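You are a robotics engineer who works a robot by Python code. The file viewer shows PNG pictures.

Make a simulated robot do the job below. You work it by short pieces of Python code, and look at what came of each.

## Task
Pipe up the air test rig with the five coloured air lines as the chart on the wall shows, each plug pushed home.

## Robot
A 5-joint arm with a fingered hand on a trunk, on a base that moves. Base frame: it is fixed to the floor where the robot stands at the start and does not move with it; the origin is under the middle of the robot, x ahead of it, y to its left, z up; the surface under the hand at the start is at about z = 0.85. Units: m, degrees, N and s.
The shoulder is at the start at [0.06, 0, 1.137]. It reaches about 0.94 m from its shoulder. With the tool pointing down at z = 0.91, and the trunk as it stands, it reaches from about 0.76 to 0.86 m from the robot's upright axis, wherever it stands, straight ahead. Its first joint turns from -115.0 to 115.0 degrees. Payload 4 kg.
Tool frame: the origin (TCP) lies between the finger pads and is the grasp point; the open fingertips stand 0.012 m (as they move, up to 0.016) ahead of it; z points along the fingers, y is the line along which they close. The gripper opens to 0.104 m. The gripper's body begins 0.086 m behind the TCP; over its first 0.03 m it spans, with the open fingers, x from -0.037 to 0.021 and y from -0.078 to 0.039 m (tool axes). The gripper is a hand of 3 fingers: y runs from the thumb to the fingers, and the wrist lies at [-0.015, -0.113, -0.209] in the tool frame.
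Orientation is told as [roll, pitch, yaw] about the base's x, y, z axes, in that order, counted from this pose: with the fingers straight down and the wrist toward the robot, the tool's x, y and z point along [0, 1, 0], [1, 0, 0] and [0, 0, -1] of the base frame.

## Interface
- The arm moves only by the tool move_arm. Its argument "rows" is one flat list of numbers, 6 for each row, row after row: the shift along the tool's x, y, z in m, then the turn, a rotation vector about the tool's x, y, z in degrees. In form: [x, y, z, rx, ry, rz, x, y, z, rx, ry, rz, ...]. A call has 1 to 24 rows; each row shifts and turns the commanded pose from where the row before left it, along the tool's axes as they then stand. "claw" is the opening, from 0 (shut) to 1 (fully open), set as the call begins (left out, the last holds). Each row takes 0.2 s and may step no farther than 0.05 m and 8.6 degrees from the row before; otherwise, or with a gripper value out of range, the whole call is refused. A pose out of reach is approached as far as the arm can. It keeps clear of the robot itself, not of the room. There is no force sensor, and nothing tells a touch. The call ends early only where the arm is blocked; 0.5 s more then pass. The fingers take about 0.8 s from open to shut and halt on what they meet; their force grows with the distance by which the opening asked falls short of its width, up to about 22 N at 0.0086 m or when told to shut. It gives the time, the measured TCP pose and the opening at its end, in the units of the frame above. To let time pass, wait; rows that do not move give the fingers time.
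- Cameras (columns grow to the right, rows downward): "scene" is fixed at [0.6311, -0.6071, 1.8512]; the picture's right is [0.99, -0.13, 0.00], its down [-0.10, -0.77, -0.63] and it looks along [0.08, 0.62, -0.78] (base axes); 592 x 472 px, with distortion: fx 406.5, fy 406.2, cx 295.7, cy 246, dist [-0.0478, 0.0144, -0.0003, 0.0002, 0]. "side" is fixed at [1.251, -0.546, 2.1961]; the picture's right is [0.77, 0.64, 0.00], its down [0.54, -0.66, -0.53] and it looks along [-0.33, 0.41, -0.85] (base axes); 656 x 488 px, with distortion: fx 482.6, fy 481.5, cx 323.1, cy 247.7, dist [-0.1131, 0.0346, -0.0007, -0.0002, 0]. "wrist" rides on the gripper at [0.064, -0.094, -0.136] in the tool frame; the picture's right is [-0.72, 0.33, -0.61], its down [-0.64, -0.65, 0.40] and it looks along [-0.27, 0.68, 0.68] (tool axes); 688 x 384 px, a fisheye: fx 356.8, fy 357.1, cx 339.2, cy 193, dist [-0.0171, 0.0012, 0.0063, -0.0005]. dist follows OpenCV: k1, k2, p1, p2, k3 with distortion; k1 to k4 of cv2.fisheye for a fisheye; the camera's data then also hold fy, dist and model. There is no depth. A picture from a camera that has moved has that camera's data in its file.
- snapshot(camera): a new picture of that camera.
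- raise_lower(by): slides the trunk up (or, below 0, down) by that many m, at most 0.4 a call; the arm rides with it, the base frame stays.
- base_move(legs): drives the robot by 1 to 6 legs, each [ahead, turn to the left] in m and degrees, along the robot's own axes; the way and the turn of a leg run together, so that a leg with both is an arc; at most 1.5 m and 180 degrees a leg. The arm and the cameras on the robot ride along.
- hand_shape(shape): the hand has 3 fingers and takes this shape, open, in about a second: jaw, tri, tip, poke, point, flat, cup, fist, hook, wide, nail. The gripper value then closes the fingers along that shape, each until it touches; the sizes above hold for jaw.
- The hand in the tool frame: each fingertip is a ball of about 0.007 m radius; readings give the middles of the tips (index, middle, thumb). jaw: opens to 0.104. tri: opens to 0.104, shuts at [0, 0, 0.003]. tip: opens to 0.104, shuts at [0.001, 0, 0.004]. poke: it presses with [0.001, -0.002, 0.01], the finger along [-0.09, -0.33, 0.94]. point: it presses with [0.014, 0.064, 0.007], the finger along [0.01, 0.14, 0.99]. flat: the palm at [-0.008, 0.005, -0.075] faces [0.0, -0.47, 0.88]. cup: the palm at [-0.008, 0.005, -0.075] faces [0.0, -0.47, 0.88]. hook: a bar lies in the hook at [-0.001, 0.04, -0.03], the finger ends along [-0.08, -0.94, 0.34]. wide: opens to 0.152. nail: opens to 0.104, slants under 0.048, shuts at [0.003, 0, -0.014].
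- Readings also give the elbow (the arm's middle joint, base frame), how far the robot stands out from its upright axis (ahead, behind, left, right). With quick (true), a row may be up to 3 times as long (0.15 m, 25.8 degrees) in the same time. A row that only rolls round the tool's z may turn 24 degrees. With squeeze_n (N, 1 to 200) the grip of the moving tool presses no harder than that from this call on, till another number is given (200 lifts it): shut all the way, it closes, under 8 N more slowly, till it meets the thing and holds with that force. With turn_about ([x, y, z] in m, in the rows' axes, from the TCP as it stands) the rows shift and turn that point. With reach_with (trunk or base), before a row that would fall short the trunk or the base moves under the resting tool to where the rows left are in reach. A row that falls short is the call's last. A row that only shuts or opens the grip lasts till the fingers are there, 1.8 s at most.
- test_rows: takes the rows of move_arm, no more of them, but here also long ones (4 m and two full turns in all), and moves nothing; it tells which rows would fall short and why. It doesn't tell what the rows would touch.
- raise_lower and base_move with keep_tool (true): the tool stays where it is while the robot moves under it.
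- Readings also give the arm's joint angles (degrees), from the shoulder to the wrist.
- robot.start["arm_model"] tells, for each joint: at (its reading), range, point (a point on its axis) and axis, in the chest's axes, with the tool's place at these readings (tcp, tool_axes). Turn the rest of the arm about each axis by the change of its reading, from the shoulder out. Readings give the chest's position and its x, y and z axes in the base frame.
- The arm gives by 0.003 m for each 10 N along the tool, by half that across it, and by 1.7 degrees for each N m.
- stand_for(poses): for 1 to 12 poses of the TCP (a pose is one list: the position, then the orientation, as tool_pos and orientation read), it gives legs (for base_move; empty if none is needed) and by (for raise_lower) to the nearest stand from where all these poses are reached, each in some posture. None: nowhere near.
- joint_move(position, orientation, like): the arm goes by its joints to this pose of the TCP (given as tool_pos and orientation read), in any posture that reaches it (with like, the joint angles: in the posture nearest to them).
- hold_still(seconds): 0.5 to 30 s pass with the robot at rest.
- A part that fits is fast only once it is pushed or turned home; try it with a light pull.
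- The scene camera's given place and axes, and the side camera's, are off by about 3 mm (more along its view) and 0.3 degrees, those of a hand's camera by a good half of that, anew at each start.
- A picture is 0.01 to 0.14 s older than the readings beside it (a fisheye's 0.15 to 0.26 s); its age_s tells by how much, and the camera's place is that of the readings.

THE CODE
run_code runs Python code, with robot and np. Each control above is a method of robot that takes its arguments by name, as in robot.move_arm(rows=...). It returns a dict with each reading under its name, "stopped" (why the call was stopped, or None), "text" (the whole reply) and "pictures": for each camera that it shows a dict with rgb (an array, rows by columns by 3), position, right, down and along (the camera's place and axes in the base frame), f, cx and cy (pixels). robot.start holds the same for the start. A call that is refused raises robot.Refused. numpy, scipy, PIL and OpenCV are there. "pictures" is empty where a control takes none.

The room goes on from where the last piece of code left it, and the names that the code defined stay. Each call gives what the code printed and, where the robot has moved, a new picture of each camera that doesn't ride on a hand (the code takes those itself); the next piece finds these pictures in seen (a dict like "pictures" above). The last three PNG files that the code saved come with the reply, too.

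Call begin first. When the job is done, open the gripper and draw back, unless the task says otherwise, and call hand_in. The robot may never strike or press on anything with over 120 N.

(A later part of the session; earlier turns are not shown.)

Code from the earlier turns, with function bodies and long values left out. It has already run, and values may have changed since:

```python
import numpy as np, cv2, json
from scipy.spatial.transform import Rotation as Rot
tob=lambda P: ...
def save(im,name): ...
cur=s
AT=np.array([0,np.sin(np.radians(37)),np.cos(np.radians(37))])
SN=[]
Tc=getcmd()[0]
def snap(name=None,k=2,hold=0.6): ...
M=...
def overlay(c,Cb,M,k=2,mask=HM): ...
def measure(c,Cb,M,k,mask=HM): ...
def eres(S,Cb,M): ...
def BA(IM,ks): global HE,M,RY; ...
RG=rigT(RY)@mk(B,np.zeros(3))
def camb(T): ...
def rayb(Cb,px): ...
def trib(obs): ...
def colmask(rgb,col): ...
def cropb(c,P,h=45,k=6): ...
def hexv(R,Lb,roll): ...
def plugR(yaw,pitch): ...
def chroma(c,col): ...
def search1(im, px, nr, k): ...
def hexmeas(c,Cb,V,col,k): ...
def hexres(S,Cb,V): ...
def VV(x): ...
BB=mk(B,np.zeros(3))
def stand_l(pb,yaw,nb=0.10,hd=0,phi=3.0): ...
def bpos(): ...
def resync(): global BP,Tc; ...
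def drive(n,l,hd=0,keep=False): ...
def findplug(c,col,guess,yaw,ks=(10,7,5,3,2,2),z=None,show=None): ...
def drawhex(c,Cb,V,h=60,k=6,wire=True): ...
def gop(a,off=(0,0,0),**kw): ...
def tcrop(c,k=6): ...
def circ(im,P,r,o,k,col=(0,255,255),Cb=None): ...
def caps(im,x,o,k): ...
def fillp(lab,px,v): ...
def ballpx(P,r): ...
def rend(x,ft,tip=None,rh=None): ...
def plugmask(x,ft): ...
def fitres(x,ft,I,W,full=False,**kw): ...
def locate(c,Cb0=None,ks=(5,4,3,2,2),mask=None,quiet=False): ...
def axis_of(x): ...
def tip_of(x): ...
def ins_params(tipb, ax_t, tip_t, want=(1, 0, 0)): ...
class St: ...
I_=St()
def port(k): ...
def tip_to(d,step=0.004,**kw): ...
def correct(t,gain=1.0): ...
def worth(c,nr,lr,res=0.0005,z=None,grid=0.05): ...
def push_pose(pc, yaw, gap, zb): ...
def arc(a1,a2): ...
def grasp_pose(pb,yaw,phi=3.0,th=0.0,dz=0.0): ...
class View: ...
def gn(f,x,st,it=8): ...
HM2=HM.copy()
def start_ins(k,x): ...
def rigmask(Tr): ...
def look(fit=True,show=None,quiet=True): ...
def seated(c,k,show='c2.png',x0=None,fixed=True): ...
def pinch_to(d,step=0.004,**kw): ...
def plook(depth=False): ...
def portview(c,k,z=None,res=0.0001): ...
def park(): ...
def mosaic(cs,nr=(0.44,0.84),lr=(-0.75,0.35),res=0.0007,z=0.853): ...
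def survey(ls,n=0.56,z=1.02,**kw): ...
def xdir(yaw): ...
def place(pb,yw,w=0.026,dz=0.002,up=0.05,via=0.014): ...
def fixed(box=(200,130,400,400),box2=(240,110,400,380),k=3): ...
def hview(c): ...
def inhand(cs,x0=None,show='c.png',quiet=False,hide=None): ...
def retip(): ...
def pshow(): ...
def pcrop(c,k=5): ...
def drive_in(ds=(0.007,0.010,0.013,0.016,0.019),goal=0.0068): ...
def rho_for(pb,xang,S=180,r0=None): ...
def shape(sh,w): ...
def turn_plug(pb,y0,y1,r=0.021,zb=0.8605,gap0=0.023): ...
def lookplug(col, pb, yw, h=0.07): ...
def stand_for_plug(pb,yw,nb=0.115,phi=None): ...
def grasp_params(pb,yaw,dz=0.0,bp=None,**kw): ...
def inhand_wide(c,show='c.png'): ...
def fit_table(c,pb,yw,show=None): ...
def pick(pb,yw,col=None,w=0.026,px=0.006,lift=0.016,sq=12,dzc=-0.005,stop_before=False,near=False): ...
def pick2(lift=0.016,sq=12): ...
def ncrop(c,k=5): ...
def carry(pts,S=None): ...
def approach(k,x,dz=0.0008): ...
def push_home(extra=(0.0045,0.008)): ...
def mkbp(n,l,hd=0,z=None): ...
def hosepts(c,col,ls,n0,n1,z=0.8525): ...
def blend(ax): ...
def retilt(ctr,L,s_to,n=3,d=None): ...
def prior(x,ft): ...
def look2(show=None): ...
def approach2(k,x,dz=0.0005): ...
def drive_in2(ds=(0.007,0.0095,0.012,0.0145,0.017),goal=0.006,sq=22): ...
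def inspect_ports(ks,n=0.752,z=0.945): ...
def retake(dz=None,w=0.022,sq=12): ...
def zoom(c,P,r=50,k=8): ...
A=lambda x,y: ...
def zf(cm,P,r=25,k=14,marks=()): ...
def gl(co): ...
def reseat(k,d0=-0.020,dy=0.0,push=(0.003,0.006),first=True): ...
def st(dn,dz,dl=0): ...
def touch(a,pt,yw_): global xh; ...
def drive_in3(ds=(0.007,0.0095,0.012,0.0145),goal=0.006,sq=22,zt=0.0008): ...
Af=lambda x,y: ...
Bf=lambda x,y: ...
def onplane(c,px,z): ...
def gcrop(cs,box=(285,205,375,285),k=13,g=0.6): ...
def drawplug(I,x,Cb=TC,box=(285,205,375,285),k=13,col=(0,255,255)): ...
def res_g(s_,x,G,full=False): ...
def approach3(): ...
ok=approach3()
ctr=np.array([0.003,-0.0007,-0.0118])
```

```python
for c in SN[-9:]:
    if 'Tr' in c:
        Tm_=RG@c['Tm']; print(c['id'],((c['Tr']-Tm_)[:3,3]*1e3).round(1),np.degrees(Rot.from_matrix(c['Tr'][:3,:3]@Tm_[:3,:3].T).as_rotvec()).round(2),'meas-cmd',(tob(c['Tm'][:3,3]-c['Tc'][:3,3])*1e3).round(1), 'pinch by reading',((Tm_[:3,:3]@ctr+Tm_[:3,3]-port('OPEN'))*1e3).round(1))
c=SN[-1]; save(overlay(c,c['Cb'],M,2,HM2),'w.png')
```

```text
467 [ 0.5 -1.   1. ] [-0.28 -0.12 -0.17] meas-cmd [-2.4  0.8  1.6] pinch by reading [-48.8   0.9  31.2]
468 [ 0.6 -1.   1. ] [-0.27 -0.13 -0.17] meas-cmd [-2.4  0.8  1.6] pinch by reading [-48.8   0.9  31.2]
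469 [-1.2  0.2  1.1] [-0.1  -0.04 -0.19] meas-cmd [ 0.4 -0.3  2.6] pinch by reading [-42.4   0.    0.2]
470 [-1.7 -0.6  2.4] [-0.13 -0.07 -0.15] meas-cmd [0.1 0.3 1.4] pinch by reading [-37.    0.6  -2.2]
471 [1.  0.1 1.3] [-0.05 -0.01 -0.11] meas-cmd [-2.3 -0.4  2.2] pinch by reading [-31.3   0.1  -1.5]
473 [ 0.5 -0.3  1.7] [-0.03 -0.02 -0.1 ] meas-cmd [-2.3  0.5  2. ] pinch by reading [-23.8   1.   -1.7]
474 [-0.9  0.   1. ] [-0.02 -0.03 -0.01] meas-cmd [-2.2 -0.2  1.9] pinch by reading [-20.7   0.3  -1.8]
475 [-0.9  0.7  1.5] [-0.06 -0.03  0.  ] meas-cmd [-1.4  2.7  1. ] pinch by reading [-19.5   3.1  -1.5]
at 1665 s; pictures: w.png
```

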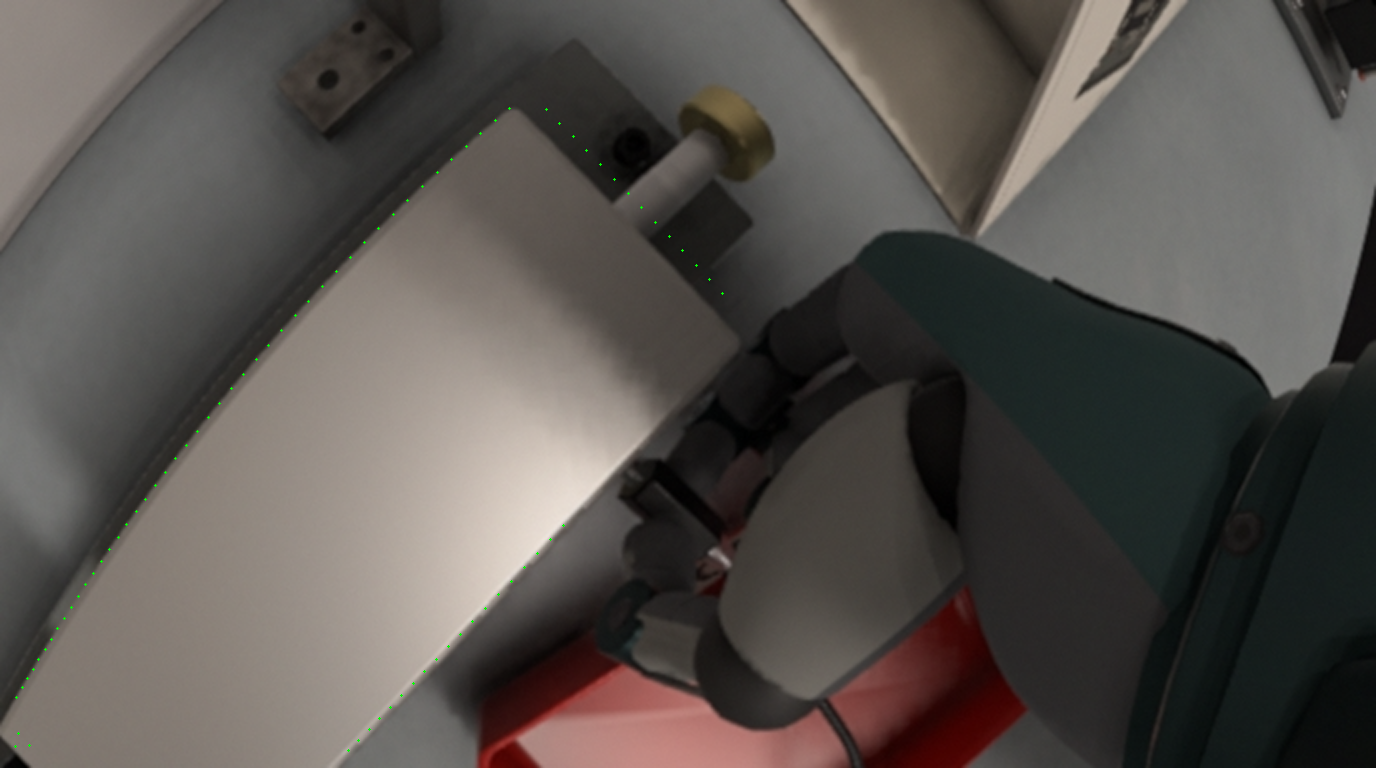

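```python
ims=[]
for i in (467,468,469,470,471,473,474,475):
    c=SN[i]; Tr=locate(c,ks=(14,10,6,4,3,2,2),quiet=True); S_=measure(c,c['Cb'],M,2,HM2); r_=eres(S_,c['Cb'],M)
    print(i,len(r_),round(np.median(np.abs(r_)),2),'pinch',((Tr[:3,:3]@ctr+Tr[:3,3]-port('OPEN'))*1e3).round(1),'vs reading',((Tr-RG@c['Tm'])[:3,3]*1e3).round(1),'vs cmd',((Tr-RG@c['Tc'])[:3,3]*1e3).round(1))
    if i in(468,469,474,475): ims.append(overlay(c,c['Cb'],M,2,HM2)[:, :900])
save(np.vstack([np.hstack(ims[:2]),np.hstack(ims[2:])]),'w.png')
```

```text
467 135 0.26 pinch [-48.3  -0.1  32.3] vs reading [ 0.5 -1.   1. ] vs cmd [-1.9 -0.2  2.6]
468 137 0.27 pinch [-48.2  -0.1  32.2] vs reading [ 0.6 -1.   1. ] vs cmd [-1.8 -0.2  2.6]
469 80 0.08 pinch [-43.6   0.2   1.3] vs reading [-1.2  0.2  1.1] vs cmd [-0.8 -0.1  3.7]
470 82 0.13 pinch [-38.7   0.1   0.1] vs reading [-1.7 -0.6  2.4] vs cmd [-1.6 -0.2  3.8]
471 73 0.06 pinch [-30.3   0.2  -0.2] vs reading [1.  0.1 1.3] vs cmd [-1.3 -0.3  3.5]
473 71 0.09 pinch [-23.3   0.8   0. ] vs reading [ 0.5 -0.3  1.7] vs cmd [-1.9  0.3  3.7]
474 70 0.08 pinch [-21.6   0.4  -0.8] vs reading [-0.9  0.   1. ] vs cmd [-3.1 -0.1  2.9]
475 75 0.09 pinch [-20.4   0.7  -0. ] vs reading [-0.9 -2.4  1.5] vs cmd [-2.3  0.3  2.5]
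at 1665 s; pictures: w.png
```

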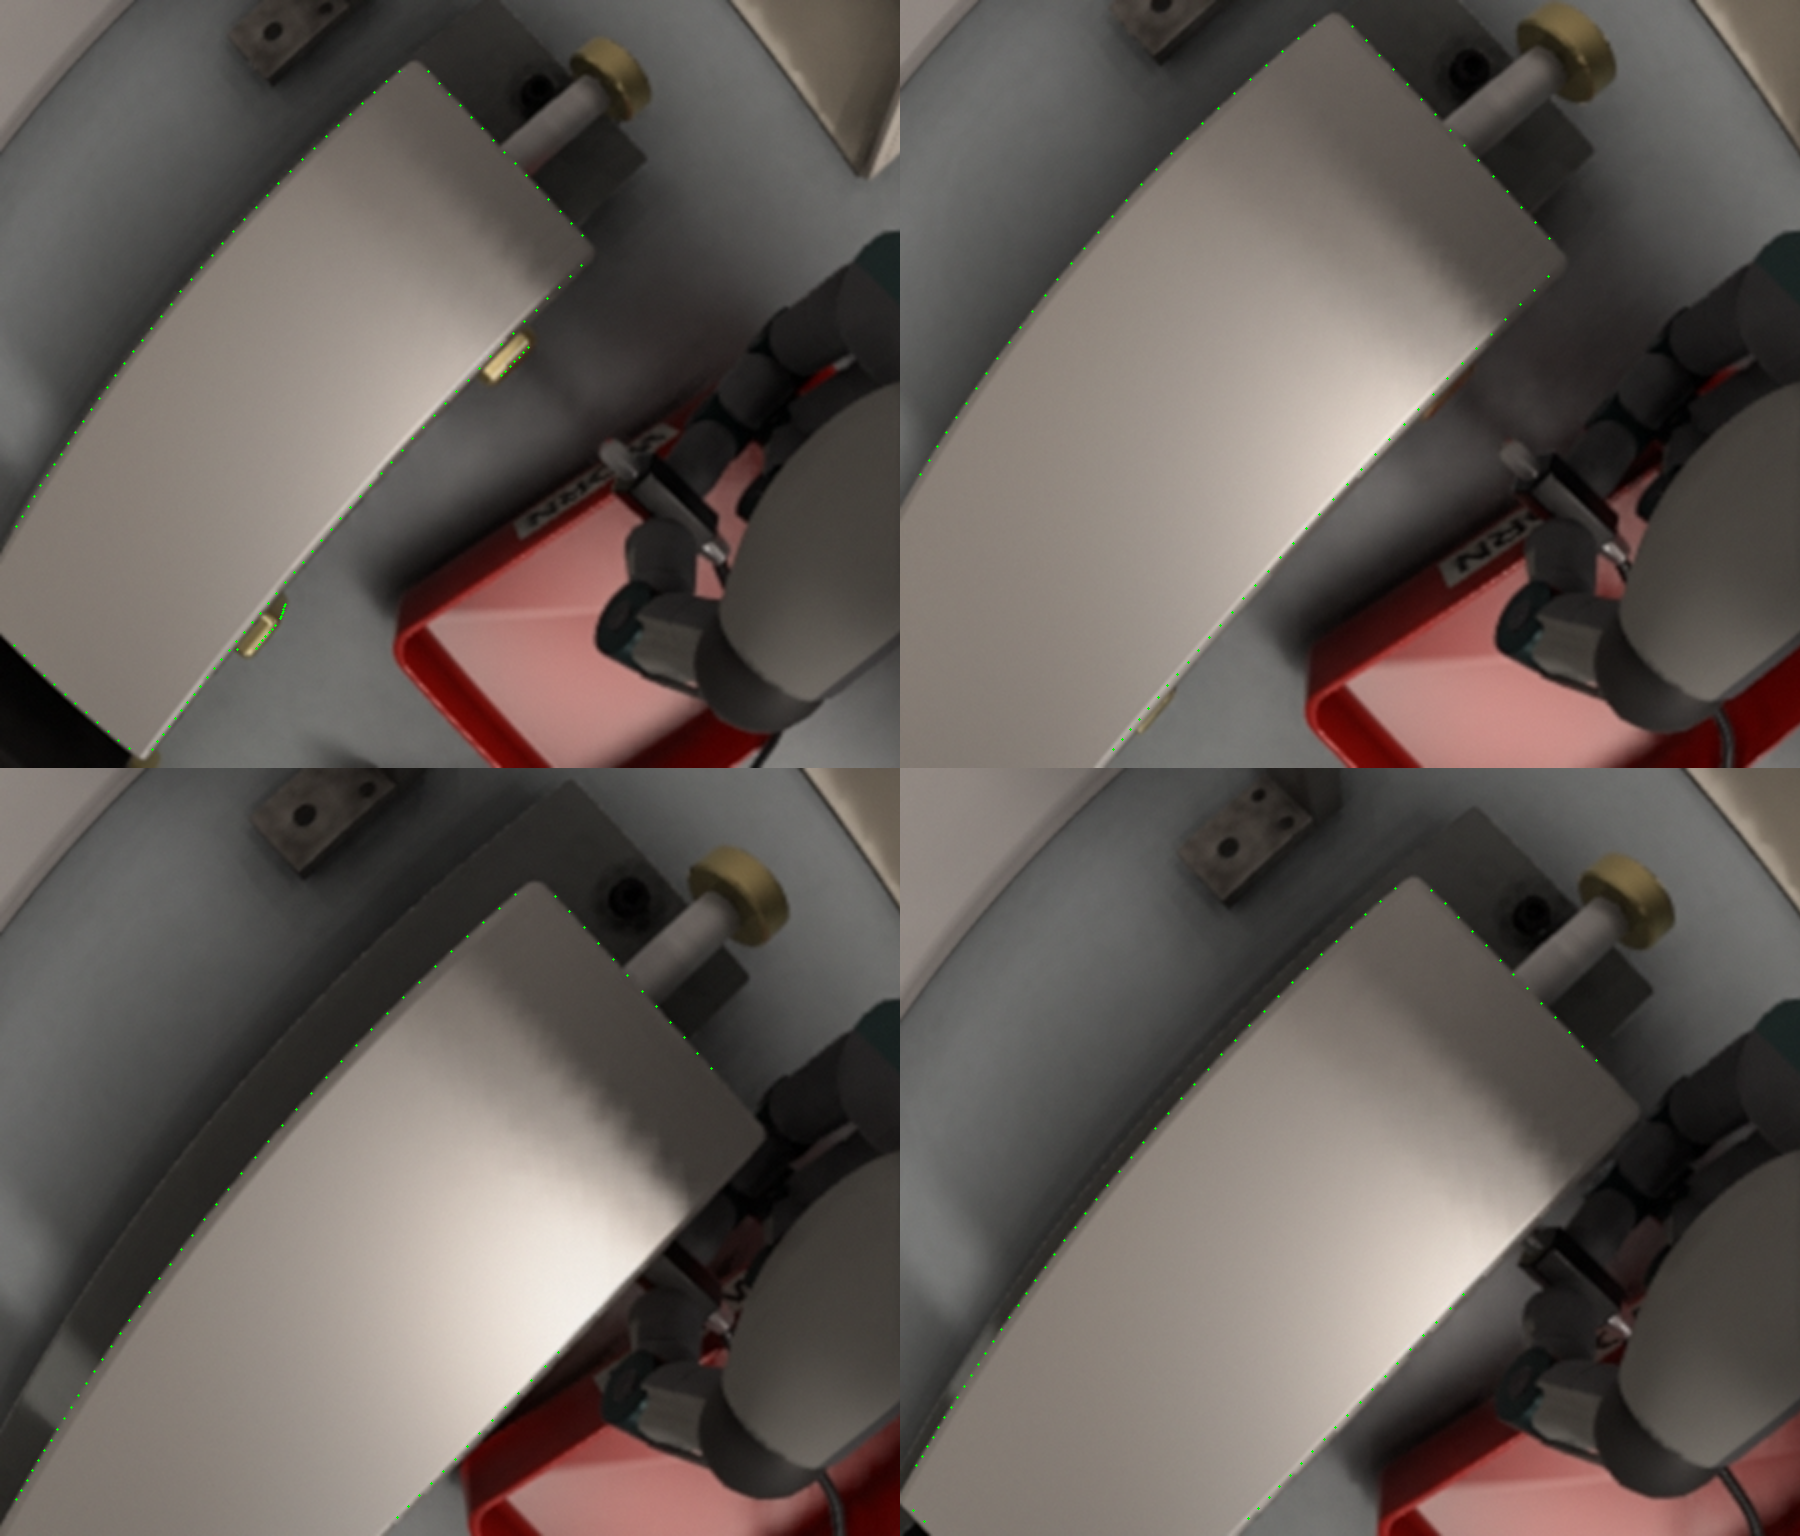

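```python
locate.__defaults__=(None,(12,8,5,3,2,2),None,False)
I_.pics=[]; I_.off[2]+=0.001; I_.off[1]-=0.0004; tip_to(0.005,0.002); look2()
drive_in3((0.0075,0.010),sq=20); pshow(); print(cur['fingertips'])
```

```text
cmd 5.0 rigid [3.6 1.1 0.2] tip [1.5 0.9 4. ] ctr [-18.4   0.9   0.7] yaw,pitch [-0.1  9.2] hand [  5.   -0.6 -12.3] [-0.6  7.9] open 0.0083
cmd 7.5 rigid [5.9 0.4 1.8] tip [1.9 0.5 1.6] ctr [-18.3  -0.9   2.5] yaw,pitch [ 4.1 -2.5] hand [  2.7   0.1 -13. ] [ 3.1 -3.8] open 0.007
cmd 10.0 rigid [7.4 0.  0.4] tip [2.6 0.6 1.2] ctr [-17.5  -1.4   1.2] yaw,pitch [5.7 0.1] hand [  2.    0.1 -13.2] [ 0.2 -2.8] open 0.0069
[[0.0027, 0.0106, -0.014], [-0.008, -0.0025, -0.0586], [0.0019, -0.0113, -0.0153]]
at 1668 s; pictures: scene, side, c.png
```

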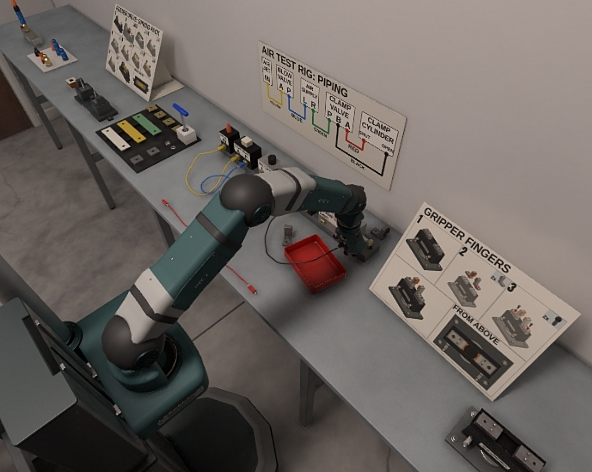

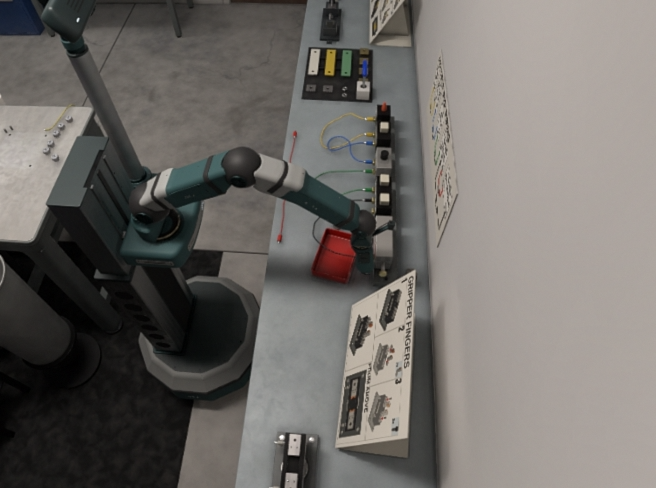

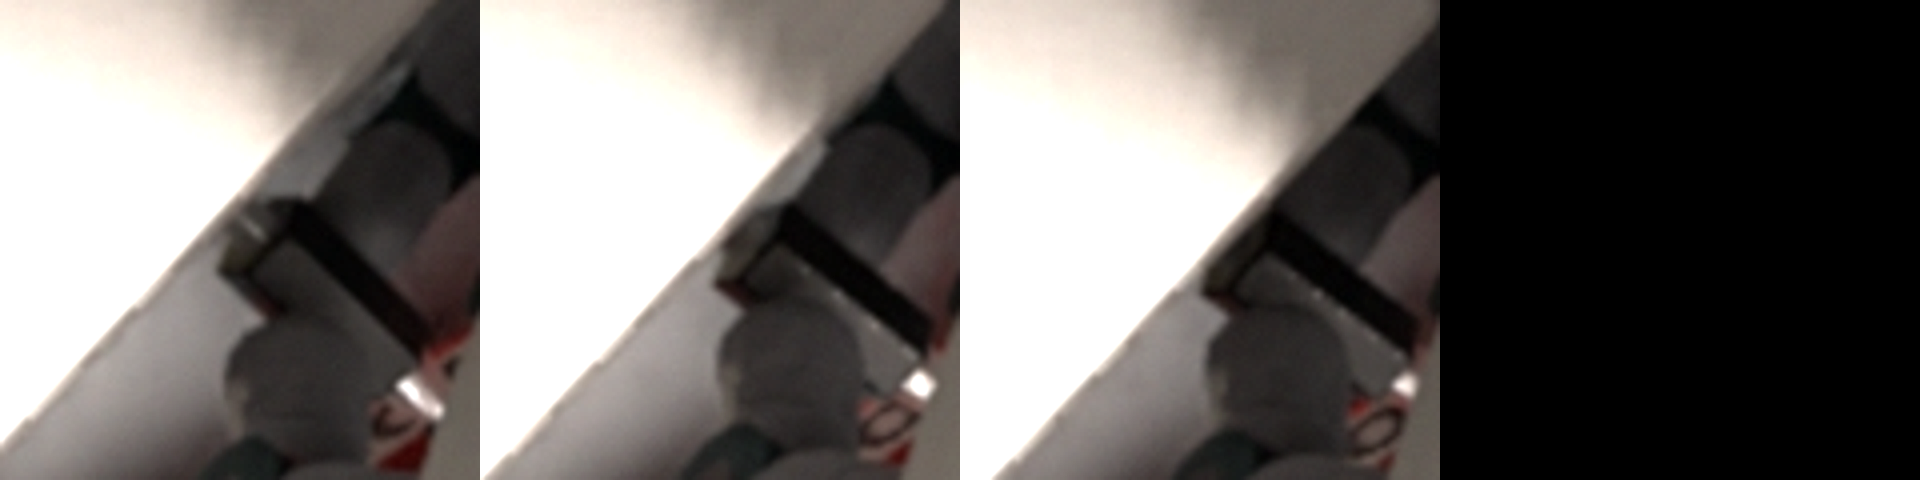

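```python
I_.pics=[]; I_.off[1]+=0.001; tip_to(0.0123,0.002,claw=0.0,squeeze_n=22); look2(show='c2.png'); pshow(); print(cur['fingertips'])
```

```text
cmd 12.3 rigid [8.  0.3 0.5] tip [3.2 0.6 2.5] ctr [-16.9  -1.2   1.6] yaw,pitch [5.  2.8] hand [  2.    0.1 -13.4] [-1.  -0.2] open 0.007
[[0.004, 0.0101, -0.0136], [-0.008, -0.0025, -0.0586], [0.0006, -0.011, -0.0159]]
at 1669 s; pictures: scene, side, c2.png, c.png
```

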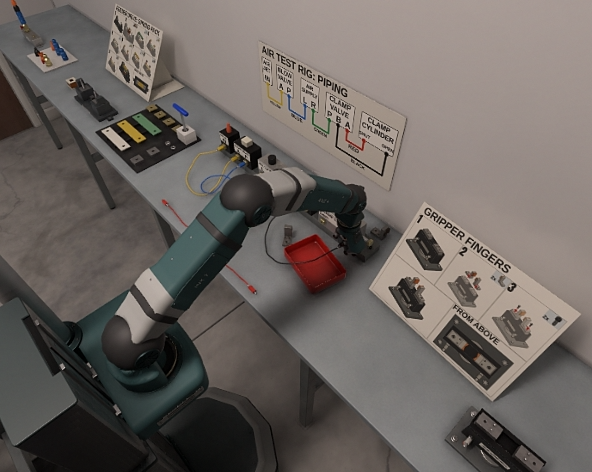

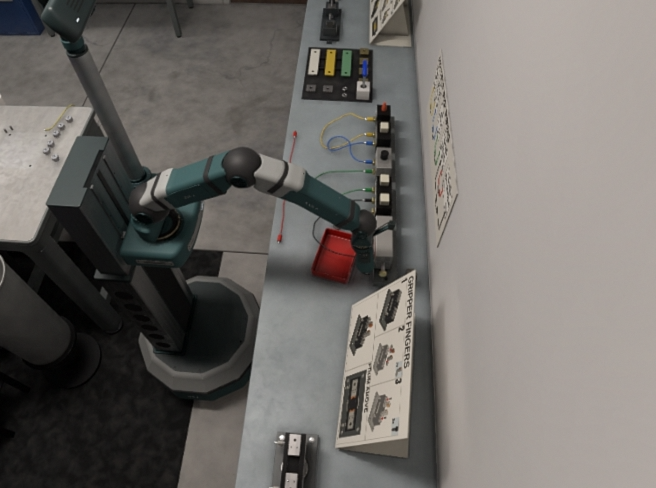

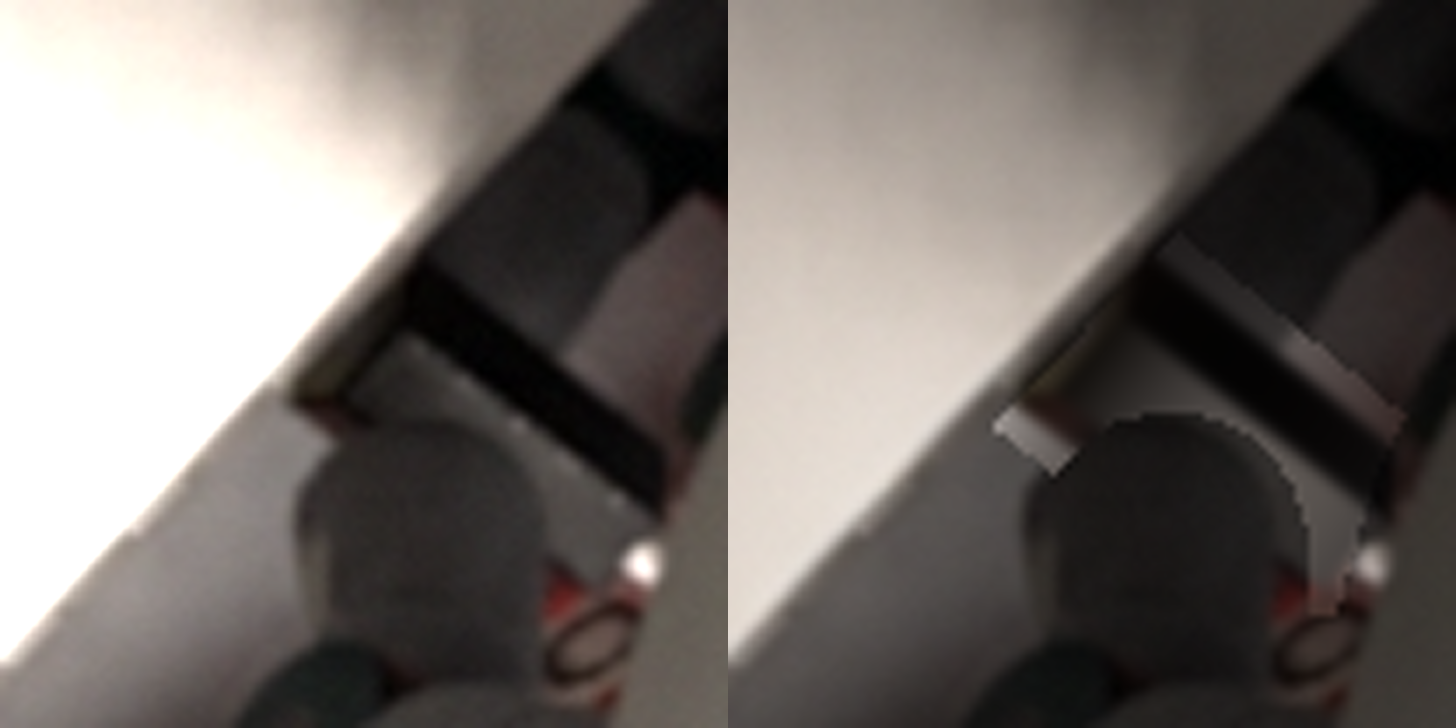

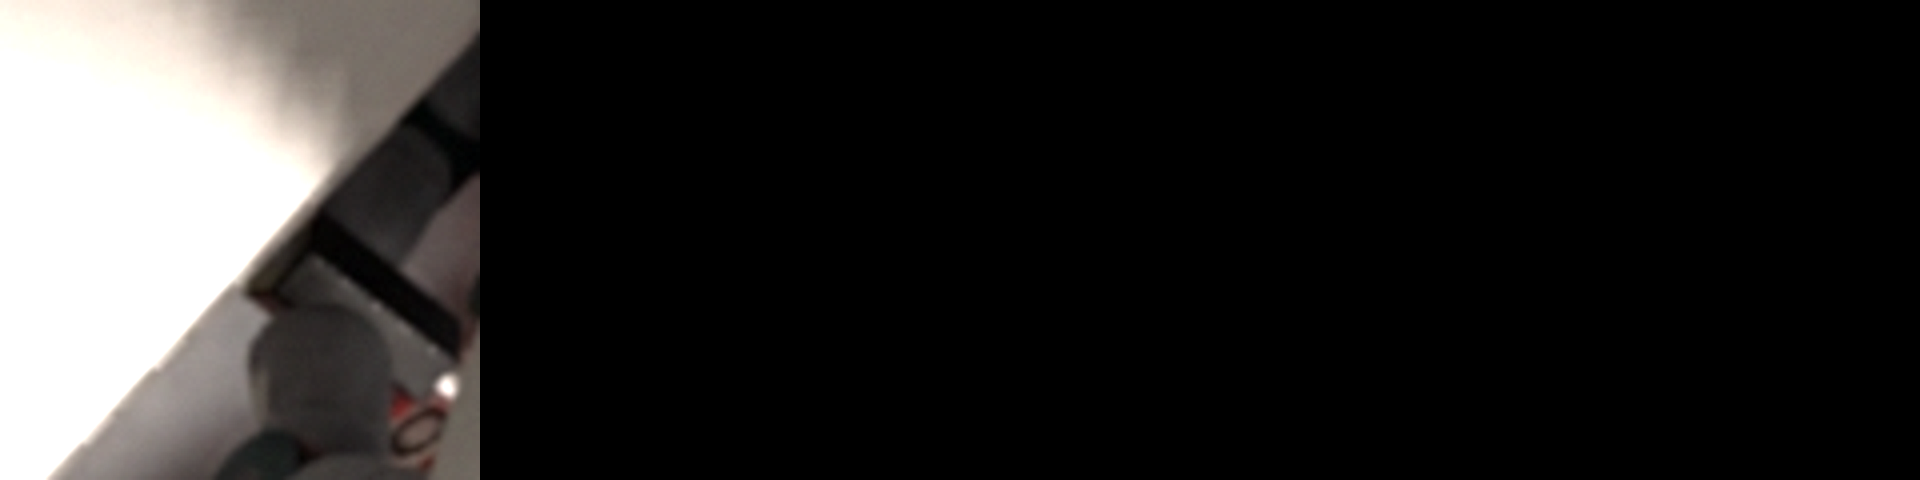

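```python
I_.pics=[]; I_.off[1]+=0.0007; tip_to(0.0148,0.002); look2(show='c2.png'); pshow(); print(cur['fingertips'])
```

```text
cmd 14.8 rigid [9.5 0.4 0.3] tip [3.9 0.8 2.4] ctr [-16.2  -1.2   1.2] yaw,pitch [5.5 3.3] hand [  1.2   0.2 -13.4] [-1.7 -0.2] open 0.007
[[0.004, 0.0101, -0.0136], [-0.008, -0.0025, -0.0586], [0.0006, -0.011, -0.0159]]
at 1671 s; pictures: scene, side, c2.png, c.png
```

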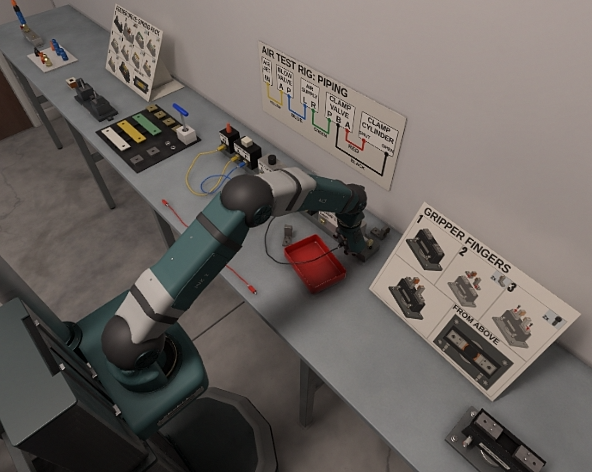

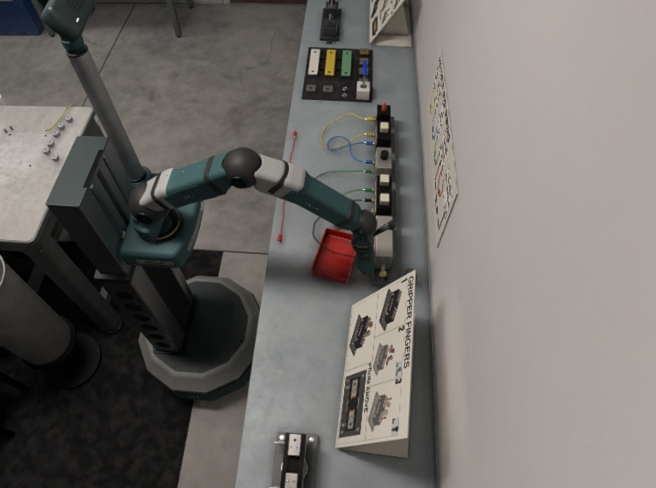

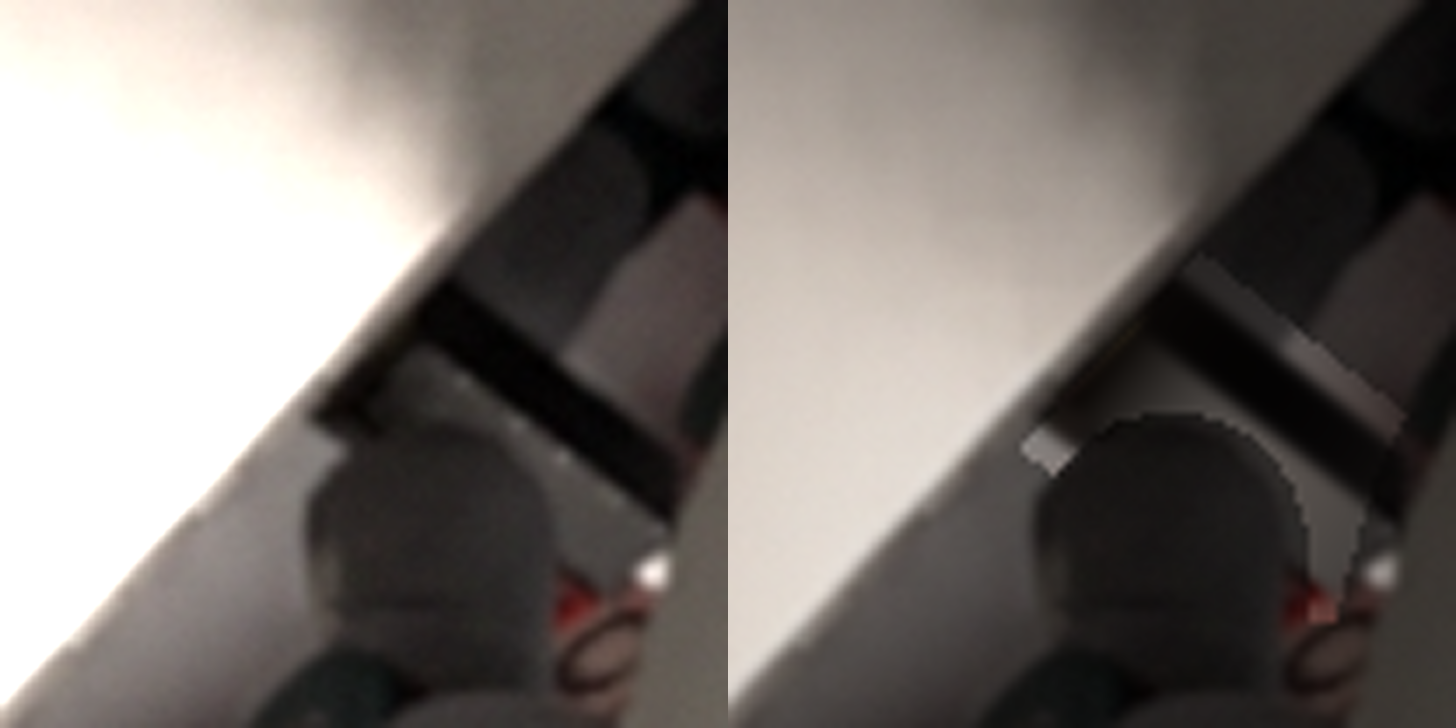

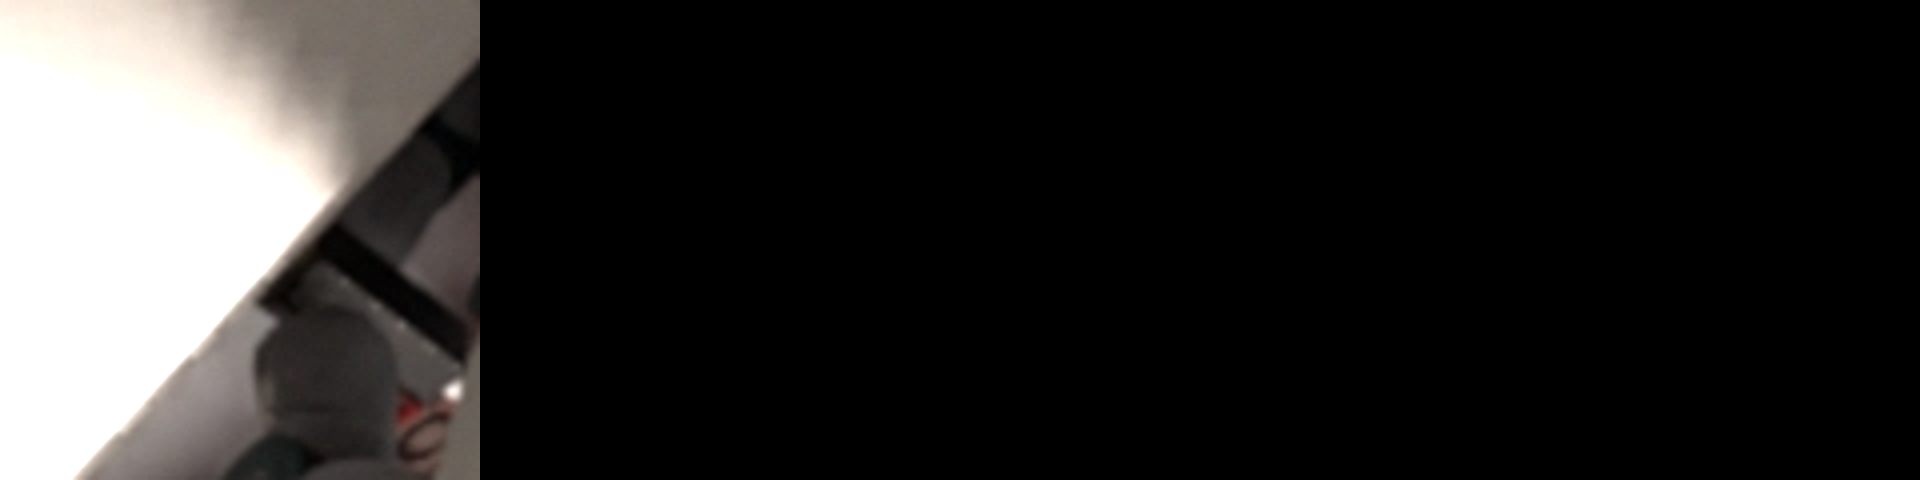

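```python
def square(s_to=0.05,n=2,lat=None,zz_=None):
    P_=tip_of(I_.x); T_=BB@Tc; pc=T_[:3,:3]@P_+T_[:3,3]-port(I_.k); ax=axis_of(I_.x); ax=ax+AT*(s_to-ax@AT); ax/=np.linalg.norm(ax)
    print('cmd tip',(pc*1e3).round(1),'ax',I_.ax,'->',ax); ax0=I_.ax.copy(); I_.tip=P_; d=pc[0]-I_.off[0]; I_.off[1]=pc[1] if lat is None else lat; I_.off[2]=pc[2] if zz_ is None else zz_
    for f_ in np.linspace(0,1,n+1)[1:]:
        I_.ax=ax0*(1-f_)+ax*f_; I_.ax/=np.linalg.norm(I_.ax); tip_to(d,0.002)
I_.pics=[]; square(0.04,lat=0.0007); look2(show='c2.png'); print(I_.d,I_.off,cur['fingertips'])
```

```text
cmd tip [11.   1.9  0.5] ax [ 0.9956  0.0929 -0.0074] -> [0.9989 0.0039 0.0471]
cmd 9.1 rigid [ 5.9 -0.1  2.3] tip [5.3 1.  0.7] ctr [-14.9   0.    1.2] yaw,pitch [ 2.6 -1.6] hand [  0.5   0.3 -13.4] [-1.6 -5.6] open 0.0069
0.00910961187807648 [0.0019 0.0007 0.0005] [[0.0031, 0.0101, -0.0142], [-0.008, -0.0025, -0.0586], [-0.0001, -0.0105, -0.0161]]
at 1672 s; pictures: scene, side, c2.png
```

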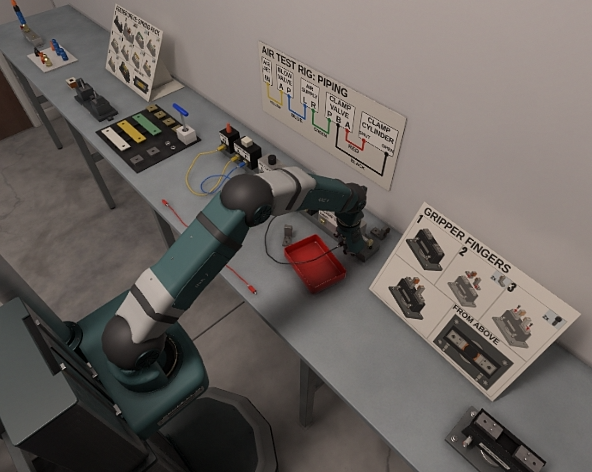

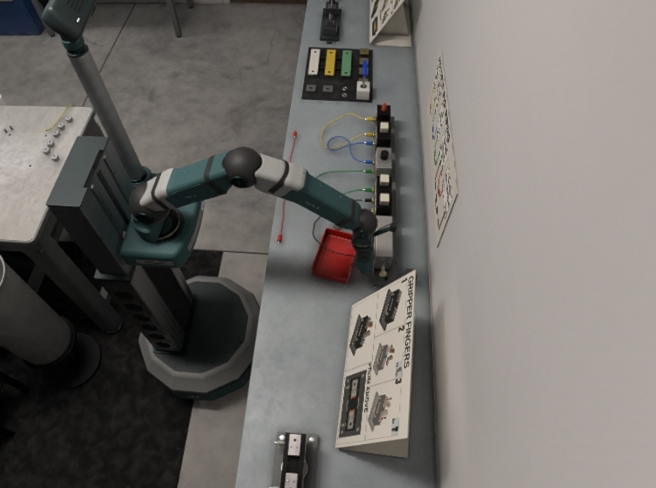

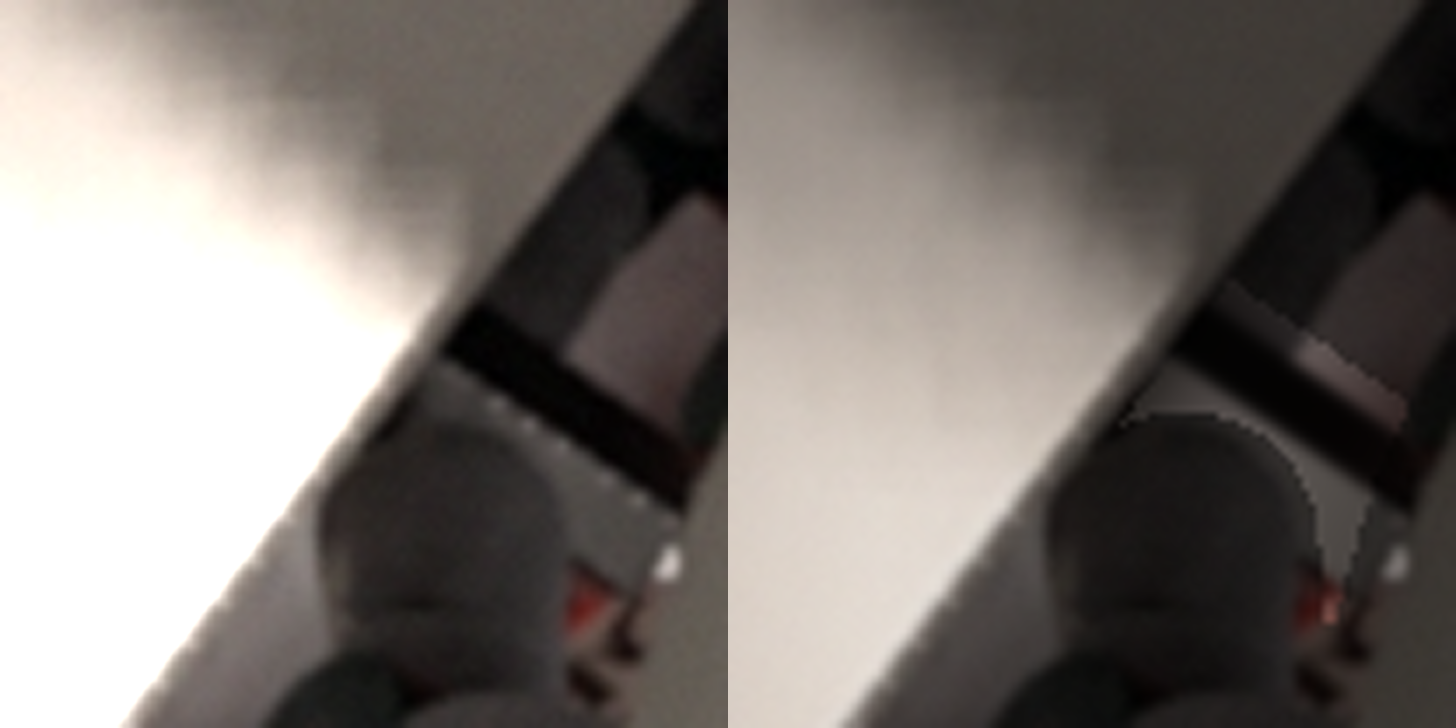

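```python
square(0.095,lat=0.0003,zz_=-0.0005); look2()
tip_to(I_.d+0.002,0.002); look2(show='c2.png'); print(I_.d,I_.off,cur['fingertips']); snap('w.png')
```

```text
cmd tip [10.4  1.7 -1.1] ax [0.9989 0.0039 0.0471] -> [ 0.9922 -0.0073  0.1241]
cmd 8.5 rigid [5.5 0.3 1.7] tip [4.4 0.8 1.2] ctr [-15.7   0.3   1.4] yaw,pitch [ 1.5 -0.6] hand [ -0.5   0.4 -13.8] [-2.  -8.3] open 0.0068
cmd 10.5 rigid [7.2 0.5 1.4] tip [6.6 1.  1.2] ctr [-13.6   0.7   1.1] yaw,pitch [1.  0.4] hand [ -0.1   0.2 -13.7] [-2.2 -7.3] open 0.0069
0.010465762436351238 [ 0.0019  0.0003 -0.0005] [[0.0035, 0.01, -0.0136], [-0.008, -0.0025, -0.0586], [0.001, -0.0107, -0.0163]]
at 1676 s; pictures: scene, side, c2.png, w.png
```

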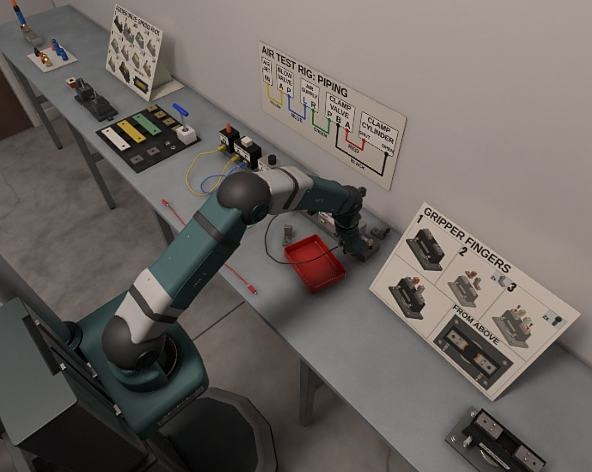

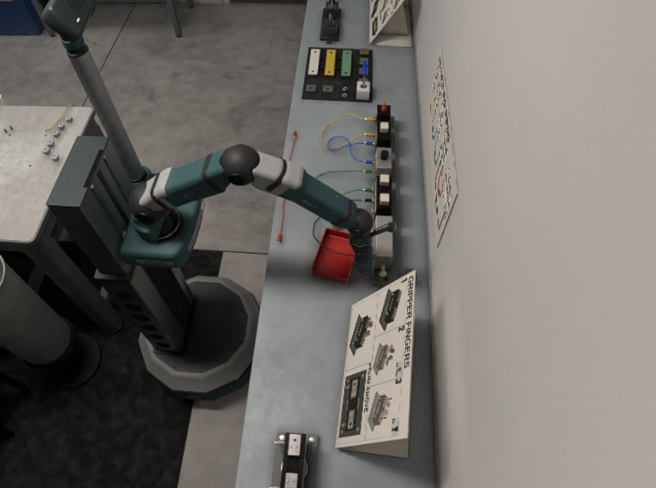

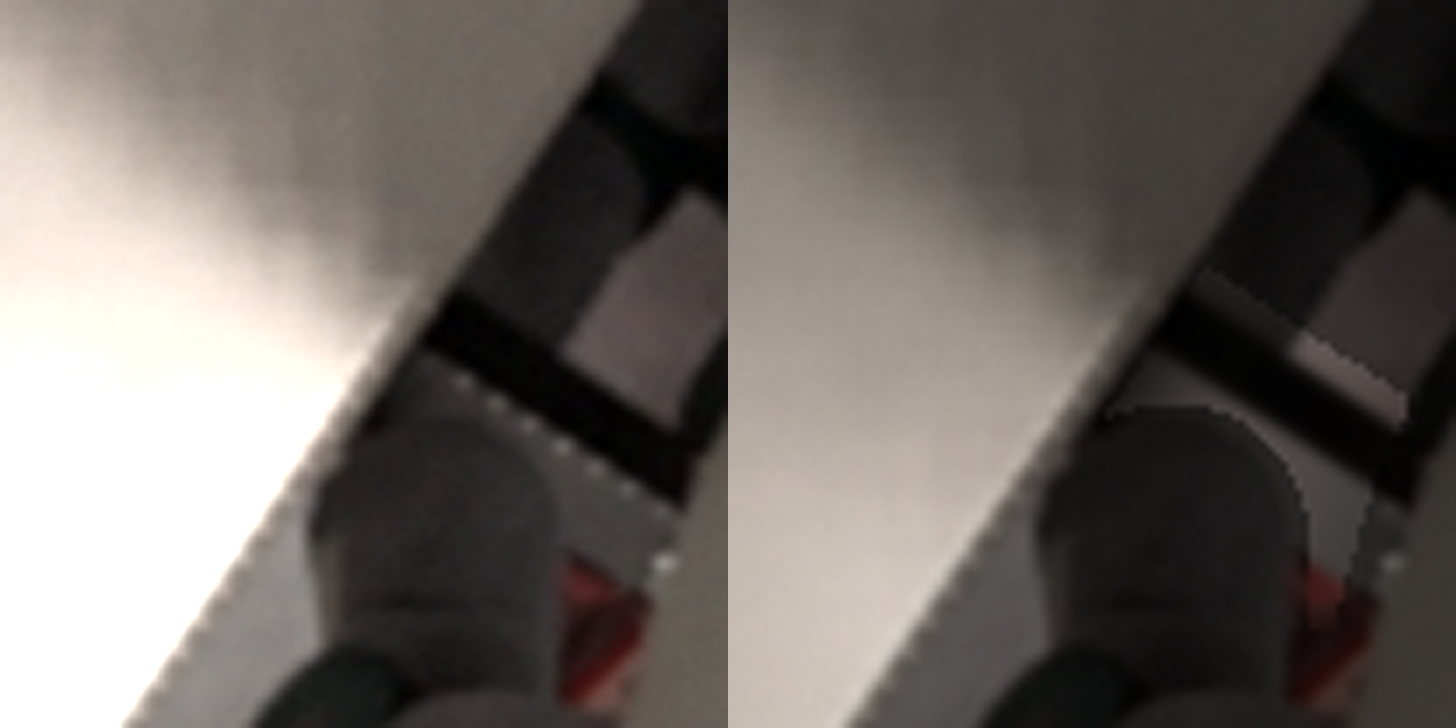

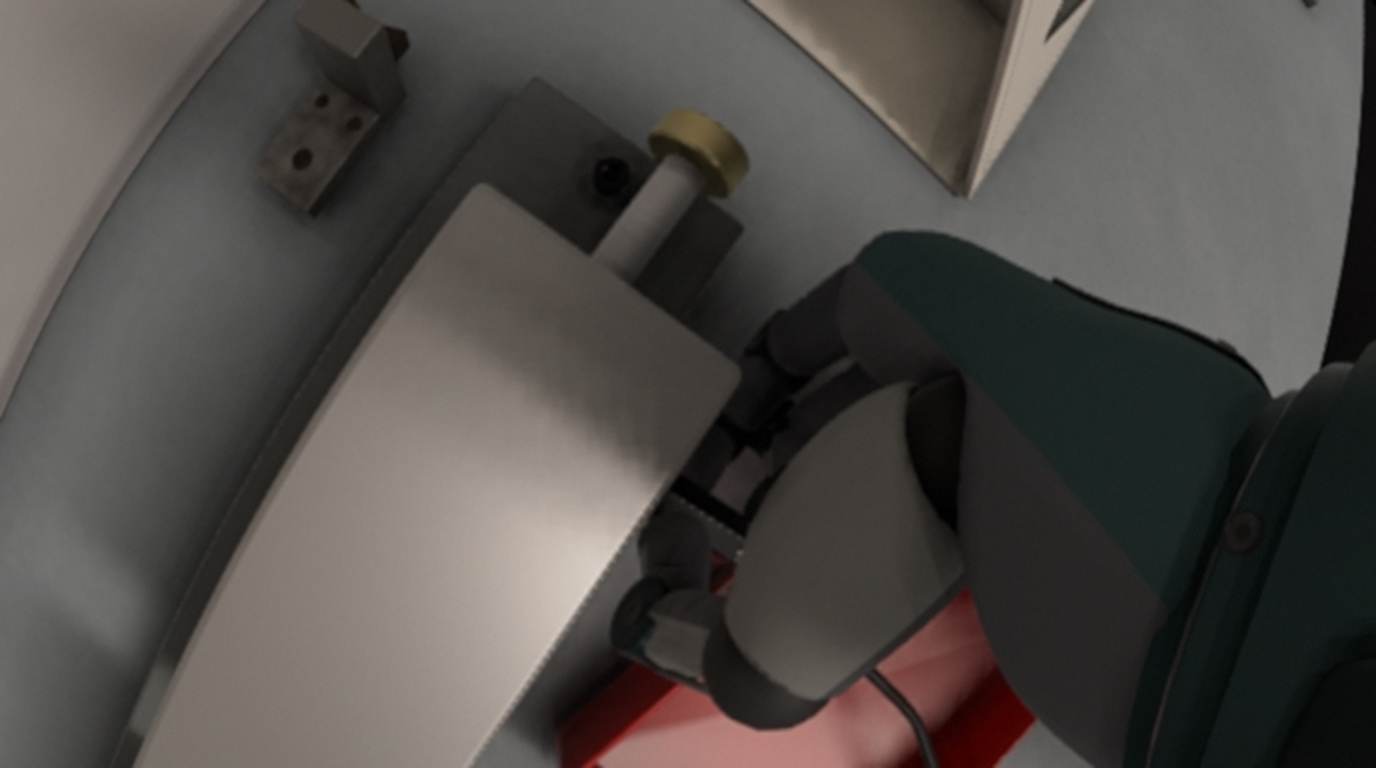

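```python
I_.off[2]=-0.0015; I_.off[1]=0.0; push_home()
```

```text
open 0.0216 [[0.0019, 0.0173, -0.0142], [-0.0094, -0.0039, -0.0476], [0.0015, -0.0183, -0.0148]]
cmd -36.8 pinch-port [-36.6  -0.2  -1.4] open 0.0216 ft [  1.9  17.3 -14.2   1.5 -18.3 -14.8]
OPEN depth [7.  0.3 0. ] [ -0.   -2.6 -13.3] [np.float64(4.5), np.float64(3.4), np.float64(7.0), np.float64(7.1)]
cmd -31.8 pinch-port [-31.4   0.7   2.7] open 0.0216 ft [  1.9  17.3 -14.2   1.5 -18.3 -14.8]
open 0.0005 [[0.0045, 0.0055, -0.0143], [-0.0092, -0.0024, -0.0579], [0.0014, -0.0098, -0.0161]]
cmd -27.3 pinch-port [-31.    0.5   2.1] open 0.0 ft [  4.3   5.  -13.3   1.5 -10.1 -14.4]
OPEN depth [6.4 0.4 0. ] [-3.8 -0.1 46.2] [np.float64(5.8), np.float64(5.8), np.float64(6.4), np.float64(6.6)]
cmd -23.8 pinch-port [-30.6   0.7   1.9] open 0.0 ft [  4.3   5.  -13.3   1.  -10.4 -15.7]
OPEN depth [6.3 0.4 0. ] [-4.  -1.3 46.5] [np.float64(6.3), np.float64(4.6), np.float64(6.2), np.float64(6.4)]
open 0.023 [[0.0023, 0.0185, -0.0134], [-0.0089, -0.0043, -0.0486], [0.0018, -0.0185, -0.0147]]
OPEN depth [7.6 0.1 0. ] [-1.8  0.8 28.7] [np.float64(4.4), np.float64(3.4), np.float64(7.6), np.float64(7.5)]
OPEN depth [7.6 0.1 0. ] [-1.8 -1.  29.2] [np.float64(4.6), np.float64(3.6), np.float64(7.6), np.float64(7.4)]
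at 1694 s; pictures: scene, side, c2.png, c.png
```

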